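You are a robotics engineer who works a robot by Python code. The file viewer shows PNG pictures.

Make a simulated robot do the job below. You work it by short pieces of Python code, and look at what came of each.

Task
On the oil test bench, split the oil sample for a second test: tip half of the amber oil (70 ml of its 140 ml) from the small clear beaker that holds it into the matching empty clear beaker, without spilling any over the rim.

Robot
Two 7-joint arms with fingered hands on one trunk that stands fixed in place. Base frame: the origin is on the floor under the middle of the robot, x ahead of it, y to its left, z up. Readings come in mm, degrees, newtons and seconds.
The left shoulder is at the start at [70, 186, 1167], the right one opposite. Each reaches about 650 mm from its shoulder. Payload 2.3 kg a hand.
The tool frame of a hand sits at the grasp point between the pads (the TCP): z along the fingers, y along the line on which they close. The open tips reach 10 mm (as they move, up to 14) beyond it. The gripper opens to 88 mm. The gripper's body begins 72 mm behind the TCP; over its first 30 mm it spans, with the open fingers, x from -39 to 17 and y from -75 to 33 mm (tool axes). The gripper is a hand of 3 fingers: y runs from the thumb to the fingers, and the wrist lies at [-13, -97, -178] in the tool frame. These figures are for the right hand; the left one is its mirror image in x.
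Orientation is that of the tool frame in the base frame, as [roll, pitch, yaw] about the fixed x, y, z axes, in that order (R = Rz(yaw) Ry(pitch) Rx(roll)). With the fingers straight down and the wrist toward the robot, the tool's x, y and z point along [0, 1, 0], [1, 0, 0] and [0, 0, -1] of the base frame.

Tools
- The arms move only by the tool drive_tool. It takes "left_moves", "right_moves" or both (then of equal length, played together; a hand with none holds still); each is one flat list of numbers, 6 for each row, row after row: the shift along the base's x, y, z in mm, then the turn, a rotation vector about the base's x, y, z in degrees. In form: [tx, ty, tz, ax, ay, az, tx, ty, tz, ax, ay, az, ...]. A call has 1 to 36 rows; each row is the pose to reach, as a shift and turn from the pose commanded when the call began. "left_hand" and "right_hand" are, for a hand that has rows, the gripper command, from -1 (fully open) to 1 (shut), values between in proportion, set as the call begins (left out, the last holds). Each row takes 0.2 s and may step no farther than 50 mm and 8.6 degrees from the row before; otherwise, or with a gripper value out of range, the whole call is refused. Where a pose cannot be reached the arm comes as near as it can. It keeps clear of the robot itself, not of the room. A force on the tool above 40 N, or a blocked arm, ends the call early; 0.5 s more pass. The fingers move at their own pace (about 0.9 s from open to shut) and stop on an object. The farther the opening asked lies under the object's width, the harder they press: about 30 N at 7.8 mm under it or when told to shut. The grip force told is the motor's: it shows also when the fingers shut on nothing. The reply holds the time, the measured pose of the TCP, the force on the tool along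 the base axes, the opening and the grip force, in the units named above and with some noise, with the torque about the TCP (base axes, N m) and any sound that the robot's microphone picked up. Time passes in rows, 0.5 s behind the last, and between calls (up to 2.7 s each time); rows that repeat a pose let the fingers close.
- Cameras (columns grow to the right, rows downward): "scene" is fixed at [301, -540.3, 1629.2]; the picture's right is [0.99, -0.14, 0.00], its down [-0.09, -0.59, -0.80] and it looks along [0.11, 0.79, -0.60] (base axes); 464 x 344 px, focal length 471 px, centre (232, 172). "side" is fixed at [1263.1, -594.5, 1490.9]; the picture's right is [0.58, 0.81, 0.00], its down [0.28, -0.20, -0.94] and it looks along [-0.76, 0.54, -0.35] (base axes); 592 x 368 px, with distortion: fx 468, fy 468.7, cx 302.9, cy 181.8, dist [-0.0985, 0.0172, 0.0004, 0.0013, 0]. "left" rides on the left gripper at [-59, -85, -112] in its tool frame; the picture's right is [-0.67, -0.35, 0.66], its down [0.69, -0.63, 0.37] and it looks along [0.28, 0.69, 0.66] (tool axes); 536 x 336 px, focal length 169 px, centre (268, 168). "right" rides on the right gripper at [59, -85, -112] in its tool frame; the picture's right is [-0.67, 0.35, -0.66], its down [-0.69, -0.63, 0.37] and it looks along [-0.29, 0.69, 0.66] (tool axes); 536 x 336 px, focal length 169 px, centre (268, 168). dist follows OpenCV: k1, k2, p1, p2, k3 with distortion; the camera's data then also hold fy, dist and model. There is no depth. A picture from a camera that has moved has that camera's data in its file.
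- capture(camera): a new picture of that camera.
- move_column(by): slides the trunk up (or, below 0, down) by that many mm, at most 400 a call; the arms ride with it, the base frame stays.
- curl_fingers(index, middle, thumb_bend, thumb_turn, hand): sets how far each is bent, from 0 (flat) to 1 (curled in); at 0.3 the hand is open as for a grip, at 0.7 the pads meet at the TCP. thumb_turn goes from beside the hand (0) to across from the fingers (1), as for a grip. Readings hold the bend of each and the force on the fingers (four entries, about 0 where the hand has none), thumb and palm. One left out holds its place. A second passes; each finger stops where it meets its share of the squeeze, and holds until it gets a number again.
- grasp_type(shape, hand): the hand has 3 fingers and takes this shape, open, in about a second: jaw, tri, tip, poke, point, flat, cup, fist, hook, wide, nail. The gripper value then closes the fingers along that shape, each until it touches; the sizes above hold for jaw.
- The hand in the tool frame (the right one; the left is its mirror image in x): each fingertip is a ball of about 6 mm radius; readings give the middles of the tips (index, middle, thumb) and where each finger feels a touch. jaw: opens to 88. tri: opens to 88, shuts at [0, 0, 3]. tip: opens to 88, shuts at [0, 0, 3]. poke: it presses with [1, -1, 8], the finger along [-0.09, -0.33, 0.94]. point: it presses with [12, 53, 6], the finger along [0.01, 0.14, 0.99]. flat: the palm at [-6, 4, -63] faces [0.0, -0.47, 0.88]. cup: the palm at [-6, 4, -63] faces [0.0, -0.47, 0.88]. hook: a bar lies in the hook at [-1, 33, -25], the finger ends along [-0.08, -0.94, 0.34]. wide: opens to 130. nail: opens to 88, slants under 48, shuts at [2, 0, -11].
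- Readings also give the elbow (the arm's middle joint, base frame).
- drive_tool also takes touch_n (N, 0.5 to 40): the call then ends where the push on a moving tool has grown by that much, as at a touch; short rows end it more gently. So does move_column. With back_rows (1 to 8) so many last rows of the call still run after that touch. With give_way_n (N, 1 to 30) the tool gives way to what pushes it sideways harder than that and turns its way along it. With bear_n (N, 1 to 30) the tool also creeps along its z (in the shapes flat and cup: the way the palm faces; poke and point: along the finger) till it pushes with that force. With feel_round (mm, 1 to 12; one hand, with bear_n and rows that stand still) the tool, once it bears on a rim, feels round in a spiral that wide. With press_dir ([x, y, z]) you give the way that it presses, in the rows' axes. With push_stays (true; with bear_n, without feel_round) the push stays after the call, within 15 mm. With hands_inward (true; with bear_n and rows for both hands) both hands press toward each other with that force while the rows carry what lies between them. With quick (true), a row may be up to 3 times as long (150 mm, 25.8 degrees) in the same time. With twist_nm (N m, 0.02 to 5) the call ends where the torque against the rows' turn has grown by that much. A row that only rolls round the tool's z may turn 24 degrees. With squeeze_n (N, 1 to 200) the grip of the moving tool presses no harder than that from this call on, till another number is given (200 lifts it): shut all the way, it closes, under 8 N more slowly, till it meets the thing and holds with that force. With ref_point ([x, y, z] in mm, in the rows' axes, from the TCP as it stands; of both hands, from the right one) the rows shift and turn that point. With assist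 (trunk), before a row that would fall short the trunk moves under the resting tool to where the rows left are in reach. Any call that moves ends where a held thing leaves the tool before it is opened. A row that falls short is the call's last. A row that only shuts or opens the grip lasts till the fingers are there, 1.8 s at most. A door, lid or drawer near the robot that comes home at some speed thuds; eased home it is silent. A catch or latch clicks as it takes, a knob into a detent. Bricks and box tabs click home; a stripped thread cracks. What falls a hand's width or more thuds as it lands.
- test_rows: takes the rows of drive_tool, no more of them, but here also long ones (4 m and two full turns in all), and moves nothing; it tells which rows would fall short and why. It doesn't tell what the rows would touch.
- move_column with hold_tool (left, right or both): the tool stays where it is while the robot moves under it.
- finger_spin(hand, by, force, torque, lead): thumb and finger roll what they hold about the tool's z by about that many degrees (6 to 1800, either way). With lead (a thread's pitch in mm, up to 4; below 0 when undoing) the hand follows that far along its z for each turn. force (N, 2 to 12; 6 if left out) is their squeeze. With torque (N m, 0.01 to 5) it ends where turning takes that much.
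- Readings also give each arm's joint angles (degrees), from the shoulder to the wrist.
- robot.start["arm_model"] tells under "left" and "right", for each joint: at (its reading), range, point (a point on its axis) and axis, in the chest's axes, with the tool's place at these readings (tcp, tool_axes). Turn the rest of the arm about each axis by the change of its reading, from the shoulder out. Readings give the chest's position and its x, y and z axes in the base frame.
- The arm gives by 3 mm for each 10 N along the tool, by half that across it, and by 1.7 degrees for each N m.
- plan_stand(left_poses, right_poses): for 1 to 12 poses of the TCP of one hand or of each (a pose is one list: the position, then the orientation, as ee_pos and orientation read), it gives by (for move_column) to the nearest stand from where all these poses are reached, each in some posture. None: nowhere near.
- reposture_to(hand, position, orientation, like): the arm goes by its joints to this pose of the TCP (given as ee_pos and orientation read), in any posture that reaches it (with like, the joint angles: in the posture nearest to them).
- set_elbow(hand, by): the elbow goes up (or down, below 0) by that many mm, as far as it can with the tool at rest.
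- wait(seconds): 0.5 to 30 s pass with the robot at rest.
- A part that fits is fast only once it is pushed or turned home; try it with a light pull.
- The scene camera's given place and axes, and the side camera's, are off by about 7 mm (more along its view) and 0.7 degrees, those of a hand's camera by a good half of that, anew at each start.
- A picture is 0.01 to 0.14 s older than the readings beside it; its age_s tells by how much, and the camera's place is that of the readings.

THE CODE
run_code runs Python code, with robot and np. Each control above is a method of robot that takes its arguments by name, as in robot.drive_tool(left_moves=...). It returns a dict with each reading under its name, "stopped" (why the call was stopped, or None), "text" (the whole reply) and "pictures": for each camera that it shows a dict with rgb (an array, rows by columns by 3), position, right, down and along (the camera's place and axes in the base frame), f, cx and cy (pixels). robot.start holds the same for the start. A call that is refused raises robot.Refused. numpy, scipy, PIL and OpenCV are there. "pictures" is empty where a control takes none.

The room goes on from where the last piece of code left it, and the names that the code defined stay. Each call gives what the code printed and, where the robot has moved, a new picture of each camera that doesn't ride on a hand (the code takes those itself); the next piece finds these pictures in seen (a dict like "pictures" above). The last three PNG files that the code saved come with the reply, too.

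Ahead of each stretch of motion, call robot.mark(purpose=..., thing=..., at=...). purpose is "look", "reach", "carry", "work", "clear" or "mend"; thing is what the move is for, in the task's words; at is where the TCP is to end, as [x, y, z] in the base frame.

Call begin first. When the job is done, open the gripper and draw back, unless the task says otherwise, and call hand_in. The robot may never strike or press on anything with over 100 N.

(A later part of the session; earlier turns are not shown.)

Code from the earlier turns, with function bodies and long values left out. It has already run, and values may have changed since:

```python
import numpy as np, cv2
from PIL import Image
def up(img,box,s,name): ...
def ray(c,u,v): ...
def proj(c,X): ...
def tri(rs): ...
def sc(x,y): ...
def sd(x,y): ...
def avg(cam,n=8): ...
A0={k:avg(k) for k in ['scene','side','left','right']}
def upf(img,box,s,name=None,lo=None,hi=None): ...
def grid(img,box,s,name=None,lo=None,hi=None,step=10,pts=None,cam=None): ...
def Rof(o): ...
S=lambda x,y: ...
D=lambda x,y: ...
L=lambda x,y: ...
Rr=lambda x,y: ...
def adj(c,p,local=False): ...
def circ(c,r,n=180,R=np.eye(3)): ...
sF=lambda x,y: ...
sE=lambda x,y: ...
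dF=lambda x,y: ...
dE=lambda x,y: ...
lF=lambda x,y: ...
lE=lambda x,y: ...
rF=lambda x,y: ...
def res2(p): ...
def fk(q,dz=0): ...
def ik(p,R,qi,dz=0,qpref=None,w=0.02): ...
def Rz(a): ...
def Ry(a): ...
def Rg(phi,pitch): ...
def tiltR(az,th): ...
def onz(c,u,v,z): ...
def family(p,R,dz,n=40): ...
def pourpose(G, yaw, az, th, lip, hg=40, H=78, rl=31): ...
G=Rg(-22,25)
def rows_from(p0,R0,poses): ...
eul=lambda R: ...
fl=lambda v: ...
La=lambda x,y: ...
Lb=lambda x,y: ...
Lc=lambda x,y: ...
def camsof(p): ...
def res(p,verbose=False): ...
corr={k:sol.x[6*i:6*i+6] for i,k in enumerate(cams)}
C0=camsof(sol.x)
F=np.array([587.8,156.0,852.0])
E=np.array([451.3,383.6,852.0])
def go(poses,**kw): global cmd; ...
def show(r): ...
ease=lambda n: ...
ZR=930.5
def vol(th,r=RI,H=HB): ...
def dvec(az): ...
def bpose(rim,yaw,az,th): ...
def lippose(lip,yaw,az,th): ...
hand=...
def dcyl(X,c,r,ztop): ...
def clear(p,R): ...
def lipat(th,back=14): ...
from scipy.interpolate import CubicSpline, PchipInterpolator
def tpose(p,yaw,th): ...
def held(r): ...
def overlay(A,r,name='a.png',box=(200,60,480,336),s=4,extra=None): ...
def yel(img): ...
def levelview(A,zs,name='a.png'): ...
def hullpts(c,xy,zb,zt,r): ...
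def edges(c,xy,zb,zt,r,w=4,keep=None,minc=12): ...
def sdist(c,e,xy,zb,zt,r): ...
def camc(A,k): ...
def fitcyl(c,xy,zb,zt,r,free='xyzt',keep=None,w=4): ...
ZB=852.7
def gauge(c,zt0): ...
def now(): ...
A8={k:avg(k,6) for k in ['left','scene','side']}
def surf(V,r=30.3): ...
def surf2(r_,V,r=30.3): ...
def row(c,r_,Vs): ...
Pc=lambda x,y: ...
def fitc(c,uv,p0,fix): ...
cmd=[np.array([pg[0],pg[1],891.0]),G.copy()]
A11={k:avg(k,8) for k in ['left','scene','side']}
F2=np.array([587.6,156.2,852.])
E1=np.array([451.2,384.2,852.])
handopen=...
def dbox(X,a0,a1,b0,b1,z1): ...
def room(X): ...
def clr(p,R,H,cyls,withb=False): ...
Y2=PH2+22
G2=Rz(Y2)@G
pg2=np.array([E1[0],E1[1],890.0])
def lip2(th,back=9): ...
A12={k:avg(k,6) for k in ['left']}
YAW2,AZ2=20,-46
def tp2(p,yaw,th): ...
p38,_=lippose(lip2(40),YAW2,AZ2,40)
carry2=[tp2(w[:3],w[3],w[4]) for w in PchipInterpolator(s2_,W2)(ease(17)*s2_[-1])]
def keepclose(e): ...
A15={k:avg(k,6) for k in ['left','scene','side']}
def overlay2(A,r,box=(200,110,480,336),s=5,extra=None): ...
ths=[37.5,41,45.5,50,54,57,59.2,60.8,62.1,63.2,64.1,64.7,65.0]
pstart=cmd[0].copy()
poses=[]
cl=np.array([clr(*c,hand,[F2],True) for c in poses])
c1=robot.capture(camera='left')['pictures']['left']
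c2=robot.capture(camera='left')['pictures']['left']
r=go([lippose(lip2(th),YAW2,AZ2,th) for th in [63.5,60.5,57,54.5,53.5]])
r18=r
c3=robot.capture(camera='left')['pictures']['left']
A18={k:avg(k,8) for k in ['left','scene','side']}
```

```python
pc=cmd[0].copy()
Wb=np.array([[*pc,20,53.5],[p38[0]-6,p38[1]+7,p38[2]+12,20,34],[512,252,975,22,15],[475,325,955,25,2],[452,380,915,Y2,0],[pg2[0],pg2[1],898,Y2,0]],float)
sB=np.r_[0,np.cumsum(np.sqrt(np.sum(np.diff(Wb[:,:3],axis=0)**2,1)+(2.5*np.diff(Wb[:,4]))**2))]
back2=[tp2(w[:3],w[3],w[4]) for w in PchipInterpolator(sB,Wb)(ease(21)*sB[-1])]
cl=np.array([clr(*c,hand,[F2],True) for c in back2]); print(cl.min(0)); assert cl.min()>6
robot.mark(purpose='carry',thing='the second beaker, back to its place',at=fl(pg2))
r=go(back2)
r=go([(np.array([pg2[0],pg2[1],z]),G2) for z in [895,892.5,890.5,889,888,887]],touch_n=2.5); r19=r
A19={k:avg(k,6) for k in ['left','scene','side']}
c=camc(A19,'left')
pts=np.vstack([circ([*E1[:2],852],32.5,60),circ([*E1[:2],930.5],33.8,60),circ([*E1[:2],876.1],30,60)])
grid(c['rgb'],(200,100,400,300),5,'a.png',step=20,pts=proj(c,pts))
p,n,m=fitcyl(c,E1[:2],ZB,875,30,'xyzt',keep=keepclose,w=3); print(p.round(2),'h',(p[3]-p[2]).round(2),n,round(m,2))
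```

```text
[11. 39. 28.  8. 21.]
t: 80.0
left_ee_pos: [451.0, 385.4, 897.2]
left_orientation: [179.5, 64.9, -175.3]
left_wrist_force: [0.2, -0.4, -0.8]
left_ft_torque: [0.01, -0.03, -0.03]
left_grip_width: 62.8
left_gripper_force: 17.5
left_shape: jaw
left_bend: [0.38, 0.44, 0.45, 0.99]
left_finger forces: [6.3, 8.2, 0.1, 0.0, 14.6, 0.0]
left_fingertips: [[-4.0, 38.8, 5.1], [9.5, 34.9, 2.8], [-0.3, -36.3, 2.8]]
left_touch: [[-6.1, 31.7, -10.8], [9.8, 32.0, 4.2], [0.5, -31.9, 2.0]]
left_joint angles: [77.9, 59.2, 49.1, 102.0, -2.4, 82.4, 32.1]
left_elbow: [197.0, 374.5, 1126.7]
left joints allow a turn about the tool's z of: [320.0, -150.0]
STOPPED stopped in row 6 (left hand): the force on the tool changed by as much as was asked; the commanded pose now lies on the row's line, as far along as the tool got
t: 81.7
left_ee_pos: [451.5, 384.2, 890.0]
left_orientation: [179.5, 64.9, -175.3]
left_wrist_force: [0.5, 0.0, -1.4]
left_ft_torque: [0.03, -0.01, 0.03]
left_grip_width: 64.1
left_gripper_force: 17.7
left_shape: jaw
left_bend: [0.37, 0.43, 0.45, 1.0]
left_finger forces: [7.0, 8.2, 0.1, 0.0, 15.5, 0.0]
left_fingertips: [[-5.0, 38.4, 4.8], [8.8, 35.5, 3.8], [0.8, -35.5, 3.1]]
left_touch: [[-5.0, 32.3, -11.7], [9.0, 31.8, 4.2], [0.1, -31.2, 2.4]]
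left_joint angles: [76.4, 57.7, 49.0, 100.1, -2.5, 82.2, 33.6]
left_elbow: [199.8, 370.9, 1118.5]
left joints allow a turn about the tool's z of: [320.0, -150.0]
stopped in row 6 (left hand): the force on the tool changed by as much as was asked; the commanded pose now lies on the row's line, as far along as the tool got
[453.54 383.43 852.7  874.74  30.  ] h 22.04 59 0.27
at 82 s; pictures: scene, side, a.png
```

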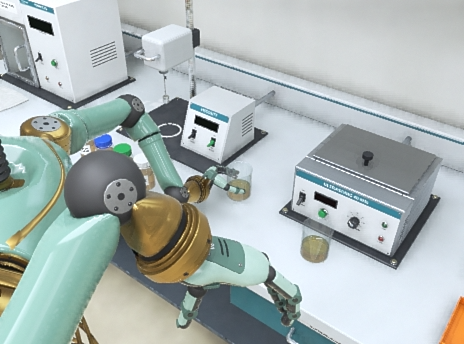

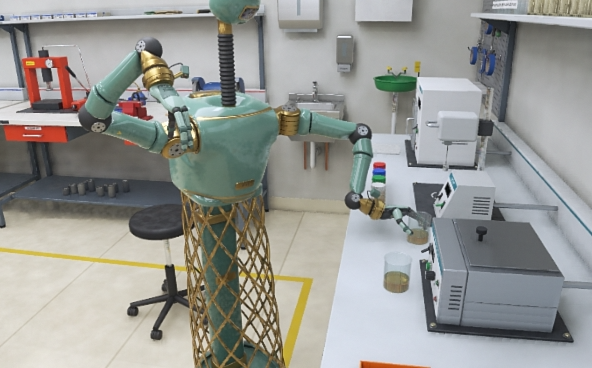

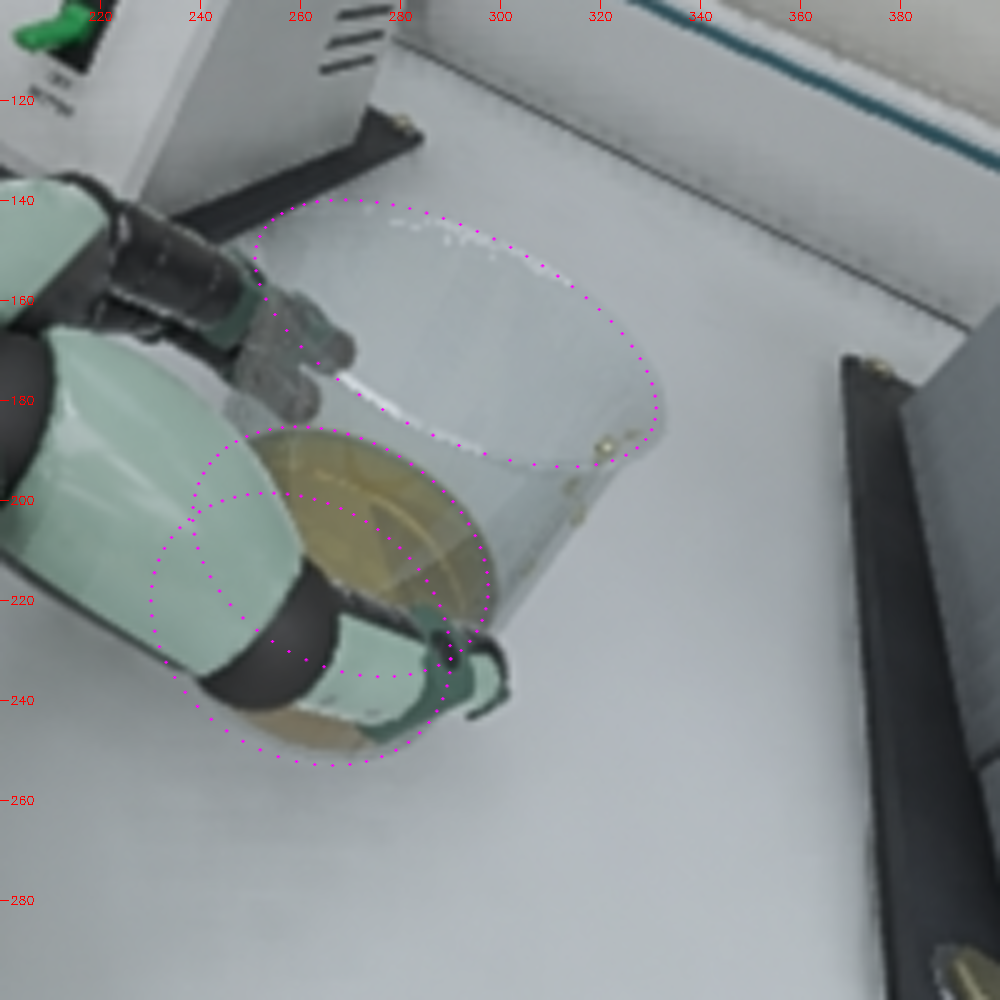

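```python
r=robot.wait(seconds=0.5); show(r)
```

```text
t: 82.2
left_ee_pos: [451.3, 384.3, 890.0]
left_orientation: [179.5, 64.9, -175.3]
left_wrist_force: [-0.2, -0.5, 0.3]
left_mean force: [-0.22, -0.3, -0.57]
left_ft_torque: [0.01, -0.05, 0.03]
left_grip_width: 64.1
left_gripper_force: 18.0
left_shape: jaw
left_bend: [0.37, 0.43, 0.45, 1.0]
left_finger forces: [6.9, 8.3, 0.0, 0.0, 15.2, 0.0]
left_fingertips: [[-5.0, 38.4, 4.8], [8.8, 35.5, 3.8], [0.8, -35.5, 3.1]]
left_touch: [[-4.4, 31.7, -10.5], [9.6, 31.7, 4.0], [0.4, -32.0, 2.4]]
left_joint angles: [76.3, 57.7, 49.0, 100.1, -2.6, 82.3, 33.7]
left_elbow: [196.1, 370.3, 1117.8]
at 82 s; pictures: scene, side
```

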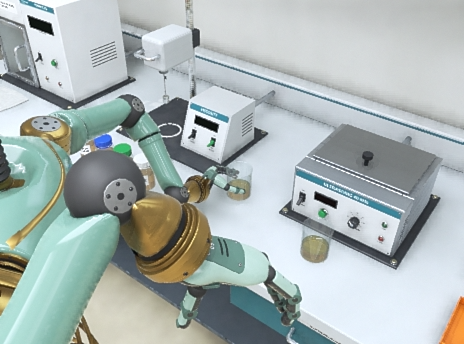

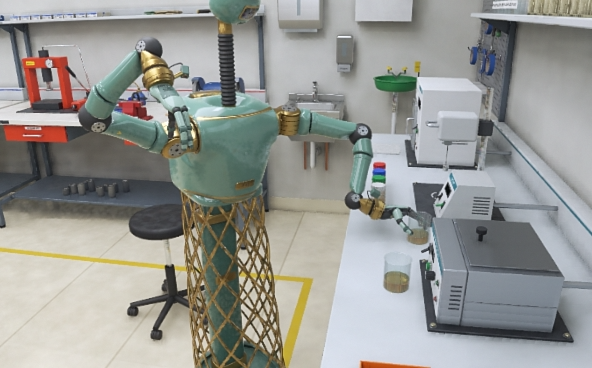

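```python
cmd=[np.array([pg2[0],pg2[1],890.0]),G2.copy()]
p_=cmd[0]-[0,0,0.6]
Wc=np.array([p_,p_-40*G2[:,2],p_-72*G2[:,2]+[0,0,4],[368,365,975]])
sC=np.r_[0,np.cumsum(np.linalg.norm(np.diff(Wc,axis=0),axis=1))]
out=[(p,G2) for p in PchipInterpolator(sC,Wc)(ease(9)*sC[-1])]
print(np.array([clr(*c,handopen,[E1,F2]) for c in out]).min(0))
robot.mark(purpose='clear',thing='the second beaker',at=fl(out[-1][0]))
r=go([(p_,G2)]*3+out,left_hand=-1); r20=r
A20={k:avg(k,12) for k in ['left','scene','side']}
for nm,xy,z in [('F',F2[:2],877),('E',E1[:2],875)]:
    for k in ['left','scene','side']:
        try:
            p,n,m=fitcyl(camc(A20,k),xy,ZB,z,30 if k=='left' else 29,'all',w=2.5); print(nm,k,p.round(2),'h',(p[3]-p[2]).round(2),n,round(m,2))
        except Exception as ex: print(nm,k,ex)
upf(A20['left']['rgb'],(200,100,536,336),4,'a.png')
a=upf(A20['scene']['rgb'],(292,210,342,270),12); b=upf(A20['scene']['rgb'],(215,150,265,210),12)
c=upf(A20['side']['rgb'],(373,242,423,302),12); d=upf(A20['side']['rgb'],(395,198,445,258),12)
Image.fromarray(np.vstack([np.hstack([a,b]),np.hstack([c,d])])).save('b.png')
```

```text
[  7. 181.  56.  21.]
t: 86.1
left_ee_pos: [368.2, 364.5, 974.3]
left_orientation: [179.5, 64.9, -175.3]
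left_wrist_force: [0.7, -1.0, -0.4]
left_ft_torque: [0.01, -0.04, -0.04]
left_grip_width: 82.2
left_gripper_force: 0.0
left_shape: jaw
left_bend: [0.31, 0.3, 0.33, 0.97]
left_finger forces: [0.1, 0.0, 0.0, 0.0, 0.0, 0.0]
left_fingertips: [[-4.7, 48.3, 2.9], [9.0, 49.3, 2.5], [0.2, -51.4, 0.8]]
left_joint angles: [90.2, 81.9, 44.8, 138.3, -9.5, 98.0, 17.9]
left_elbow: [120.2, 410.7, 1150.6]
left joints allow a turn about the tool's z of: [250.0, -240.0]
F left matmul: Input operand 1 has a mismatch in its core dimension 0, with gufunc signature (n?,k),(k,m?)->(n?,m?) (size 2 is different from 0)
F scene [586.93 155.65 852.7  880.13  28.2 ] h 27.43 59 0.1
F side [587.14 157.2  852.7  876.53  29.1 ] h 23.83 51 0.1
E left [452.86 382.24 852.7  875.67  29.66] h 22.97 47 0.17
E scene [452.02 383.11 852.7  876.11  27.96] h 23.41 48 0.07
E side [451.59 385.09 852.7  874.38  28.73] h 21.68 41 0.09
at 86 s; pictures: scene, side, a.png, b.png
```

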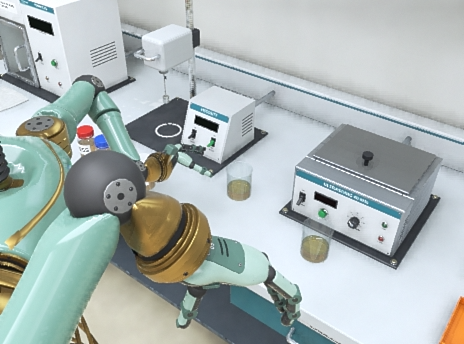

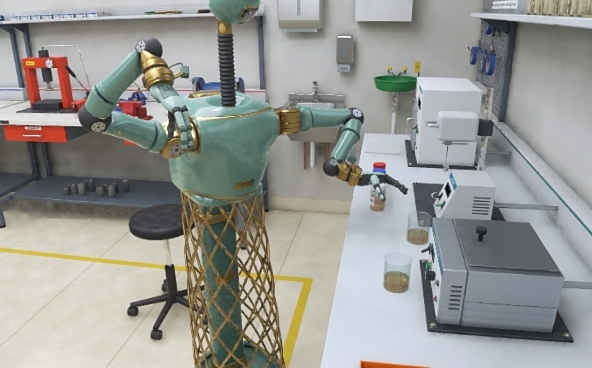

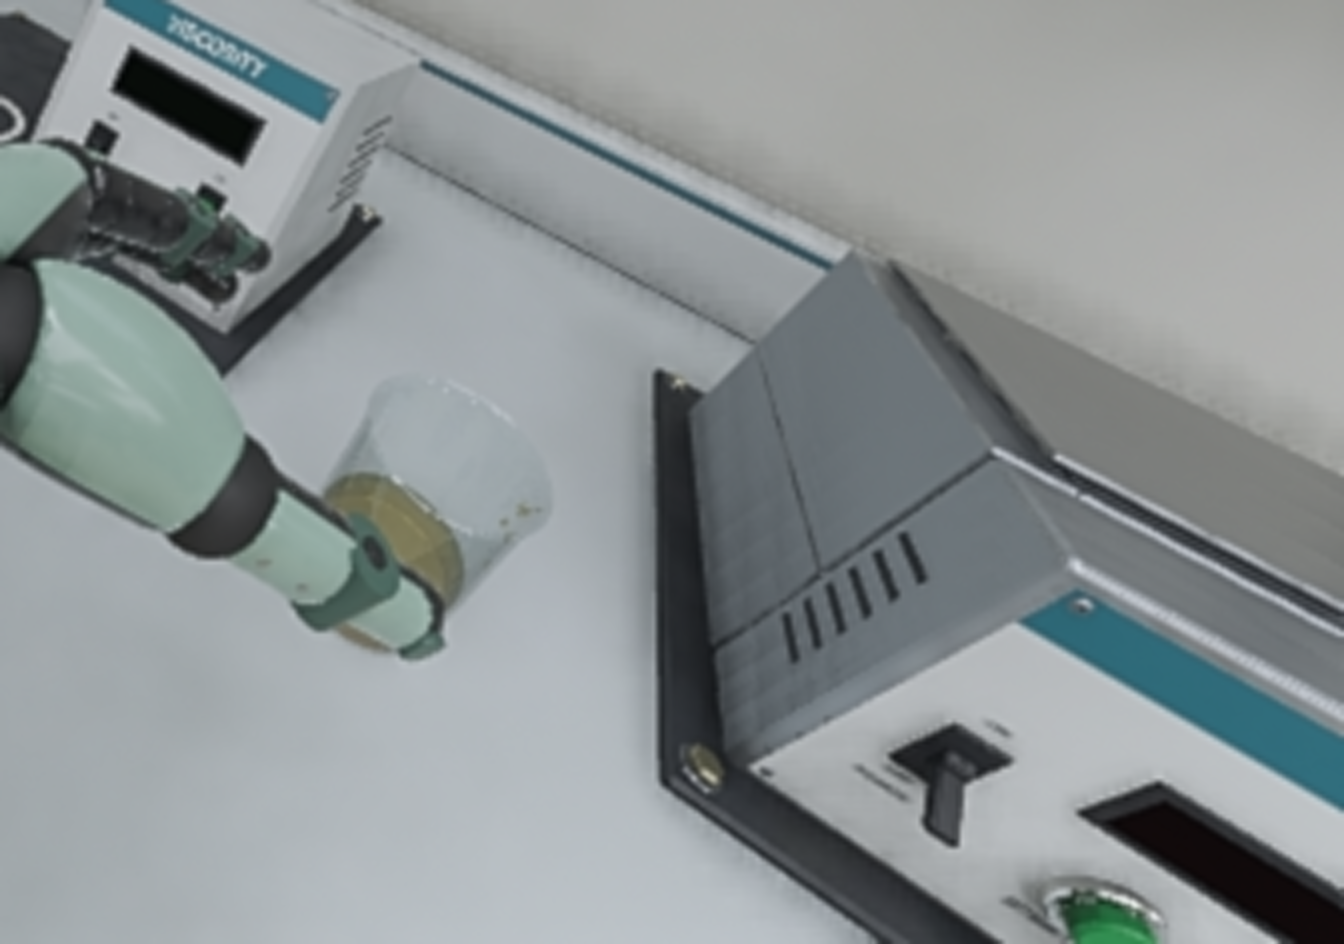

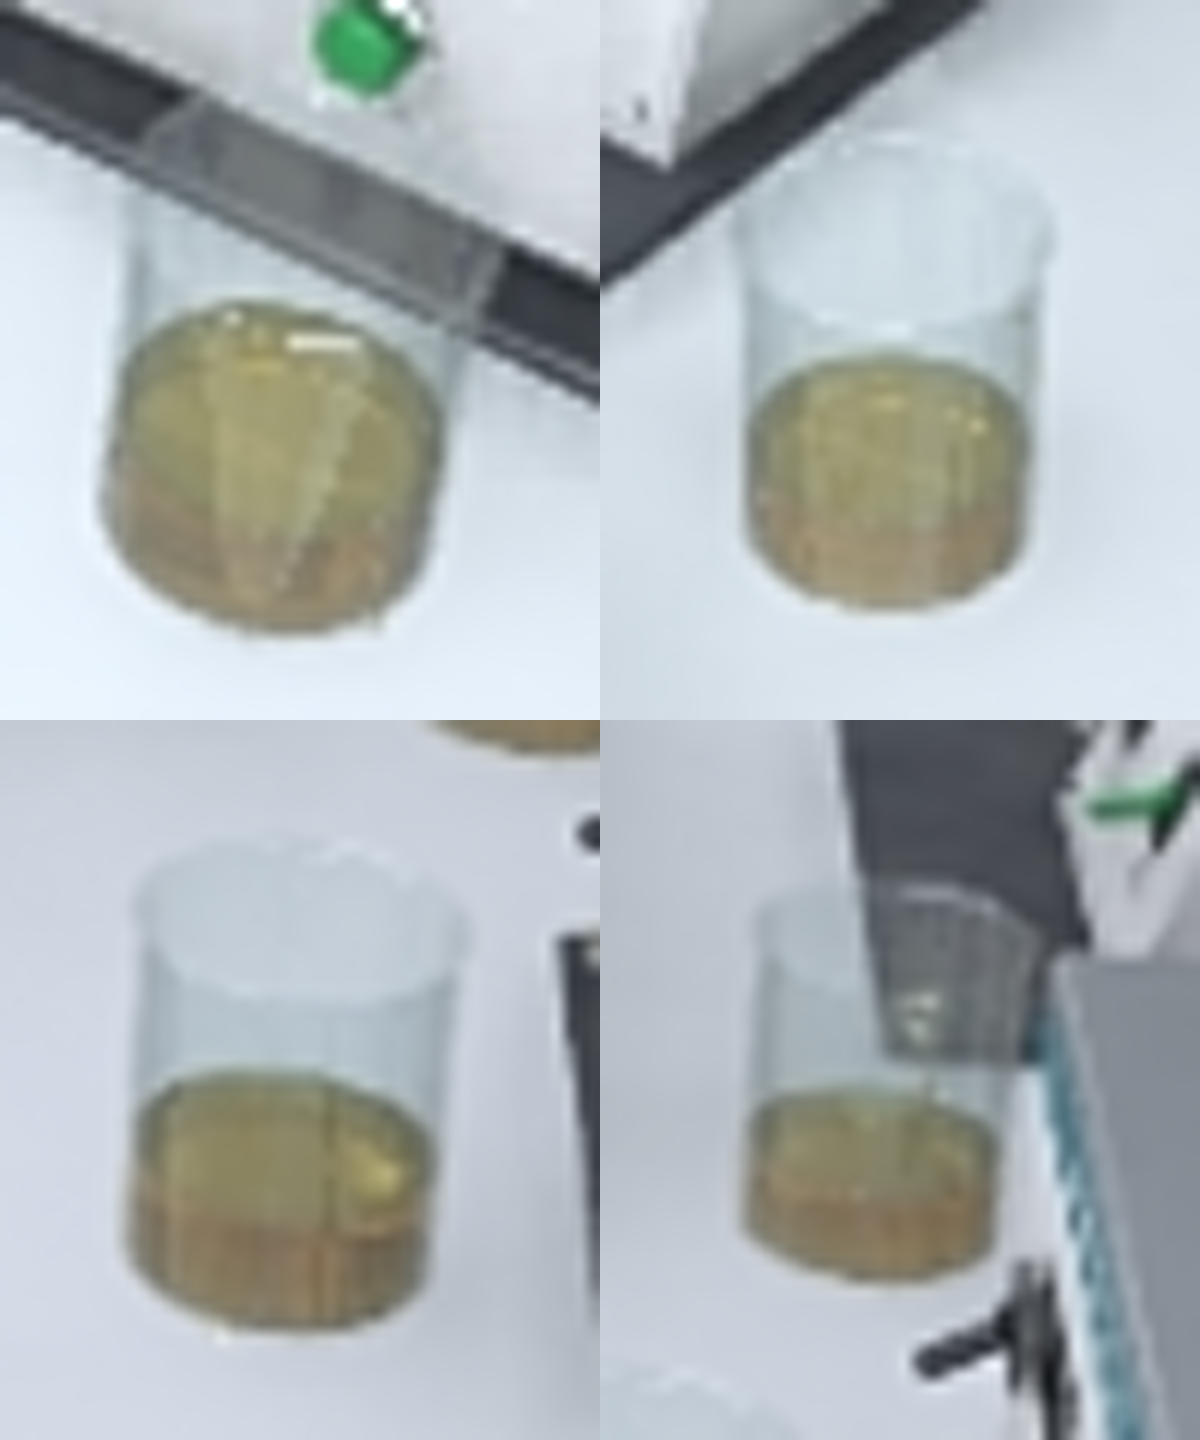

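```python
for k,r_ in [('scene',28.6),('side',29.0)]:
    hs={}
    for nm,A,xy,z in [('full',A0,F[:2],900),('F before',A11,F2[:2],872),('E before',A8,E[:2],880),('F now',A20,F2[:2],877),('E now',A20,E1[:2],875)]:
        p,n,m=fitcyl(camc(A,k),xy,ZB,z,r_,'xyzt',w=2.5); hs[nm]=p[3]-p[2]
    print(k,{a:round(float(b),2) for a,b in hs.items()},'second beaker ml:',round(140*hs['E now']/(hs['E now']+hs['F now']),1))
for k,box,s,nm in [('scene',(60,60,464,300),3,'a.png'),('side',(340,140,592,350),3,'b.png')]:
    a=upf(A0[k]['rgb'],box,s); b=upf(A20[k]['rgb'],box,s)
    Image.fromarray(np.vstack([a,b]) if k=='scene' else np.hstack([a,b])).save(nm)
Image.fromarray(upf(yel(A20['scene']['rgb'])-yel(A0['scene']['rgb']),(200,150,360,285),7,None,-10,30)).save('c.png')
```

```text
scene {'full': 48.32, 'F before': 20.67, 'E before': 26.81, 'F now': 26.4, 'E now': 22.07} second beaker ml: 63.8
side {'full': 47.04, 'F before': 19.22, 'E before': 25.38, 'F now': 23.98, 'E now': 21.36} second beaker ml: 66.0
at 86 s; pictures: a.png, b.png, c.png
```

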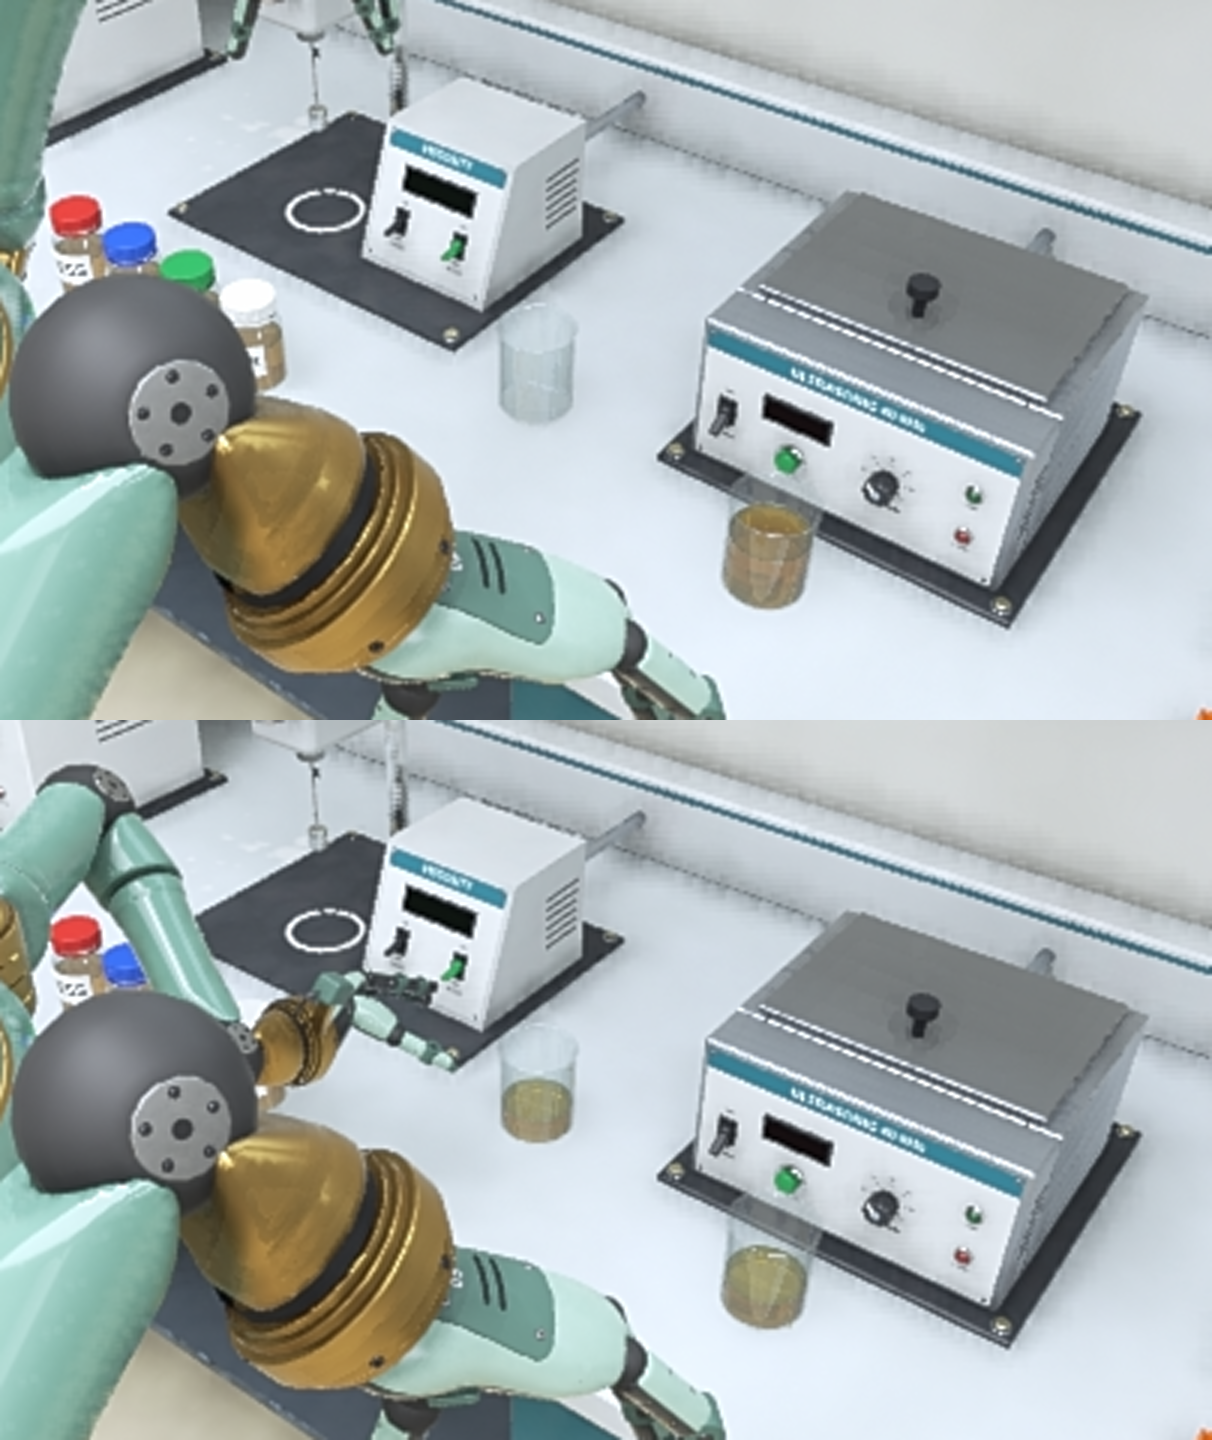

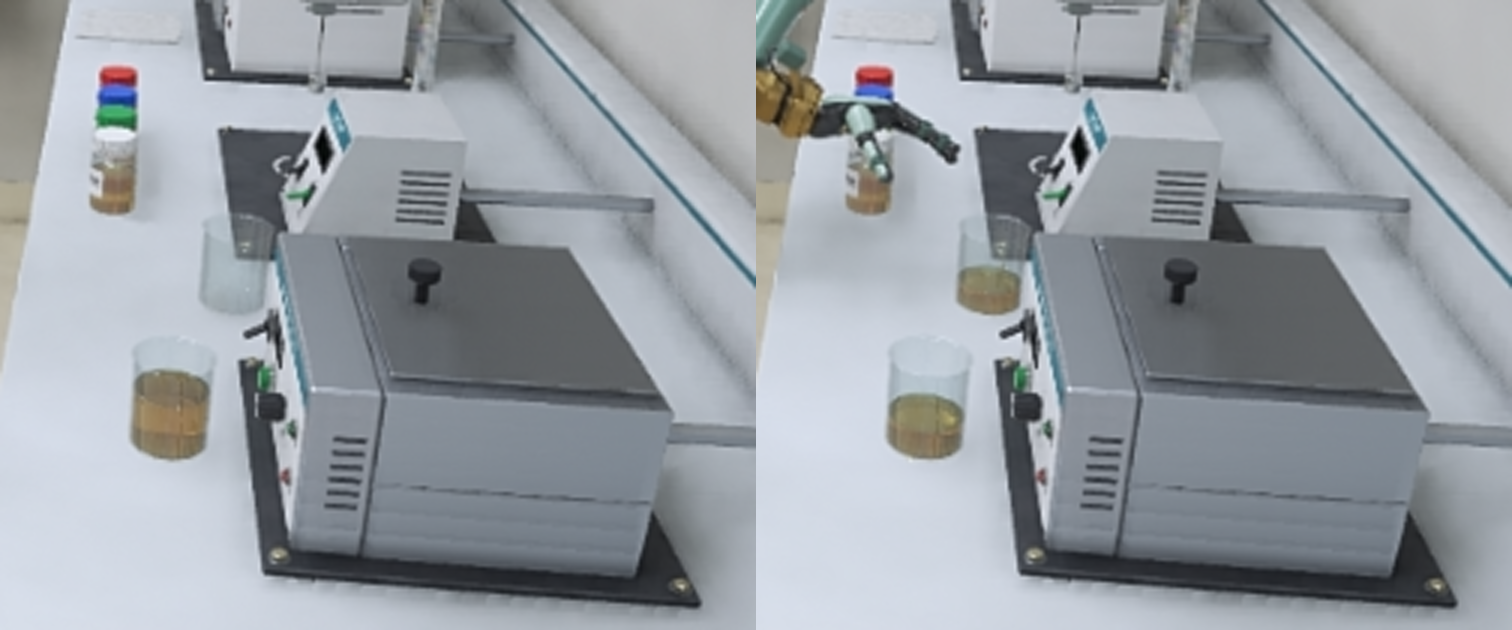

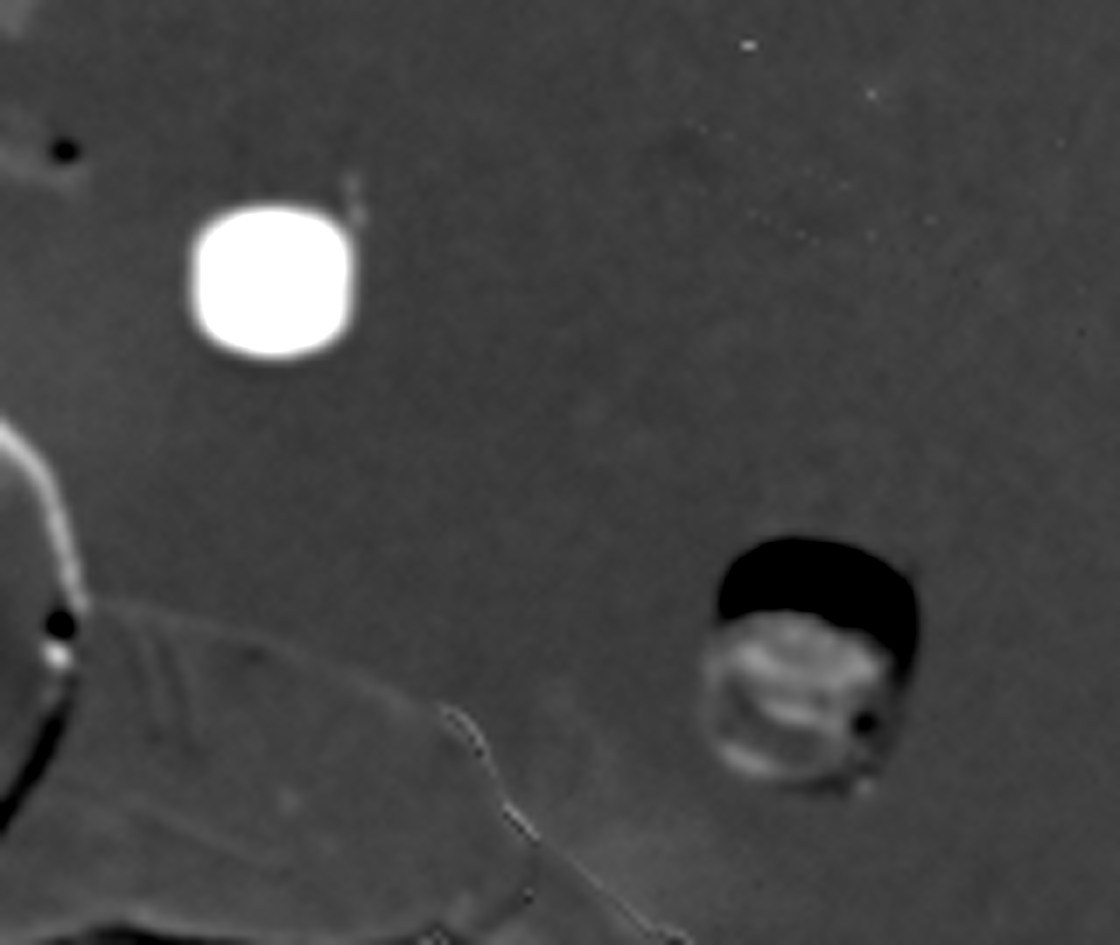

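Request:
hand_in()

```text
Handed in.
```

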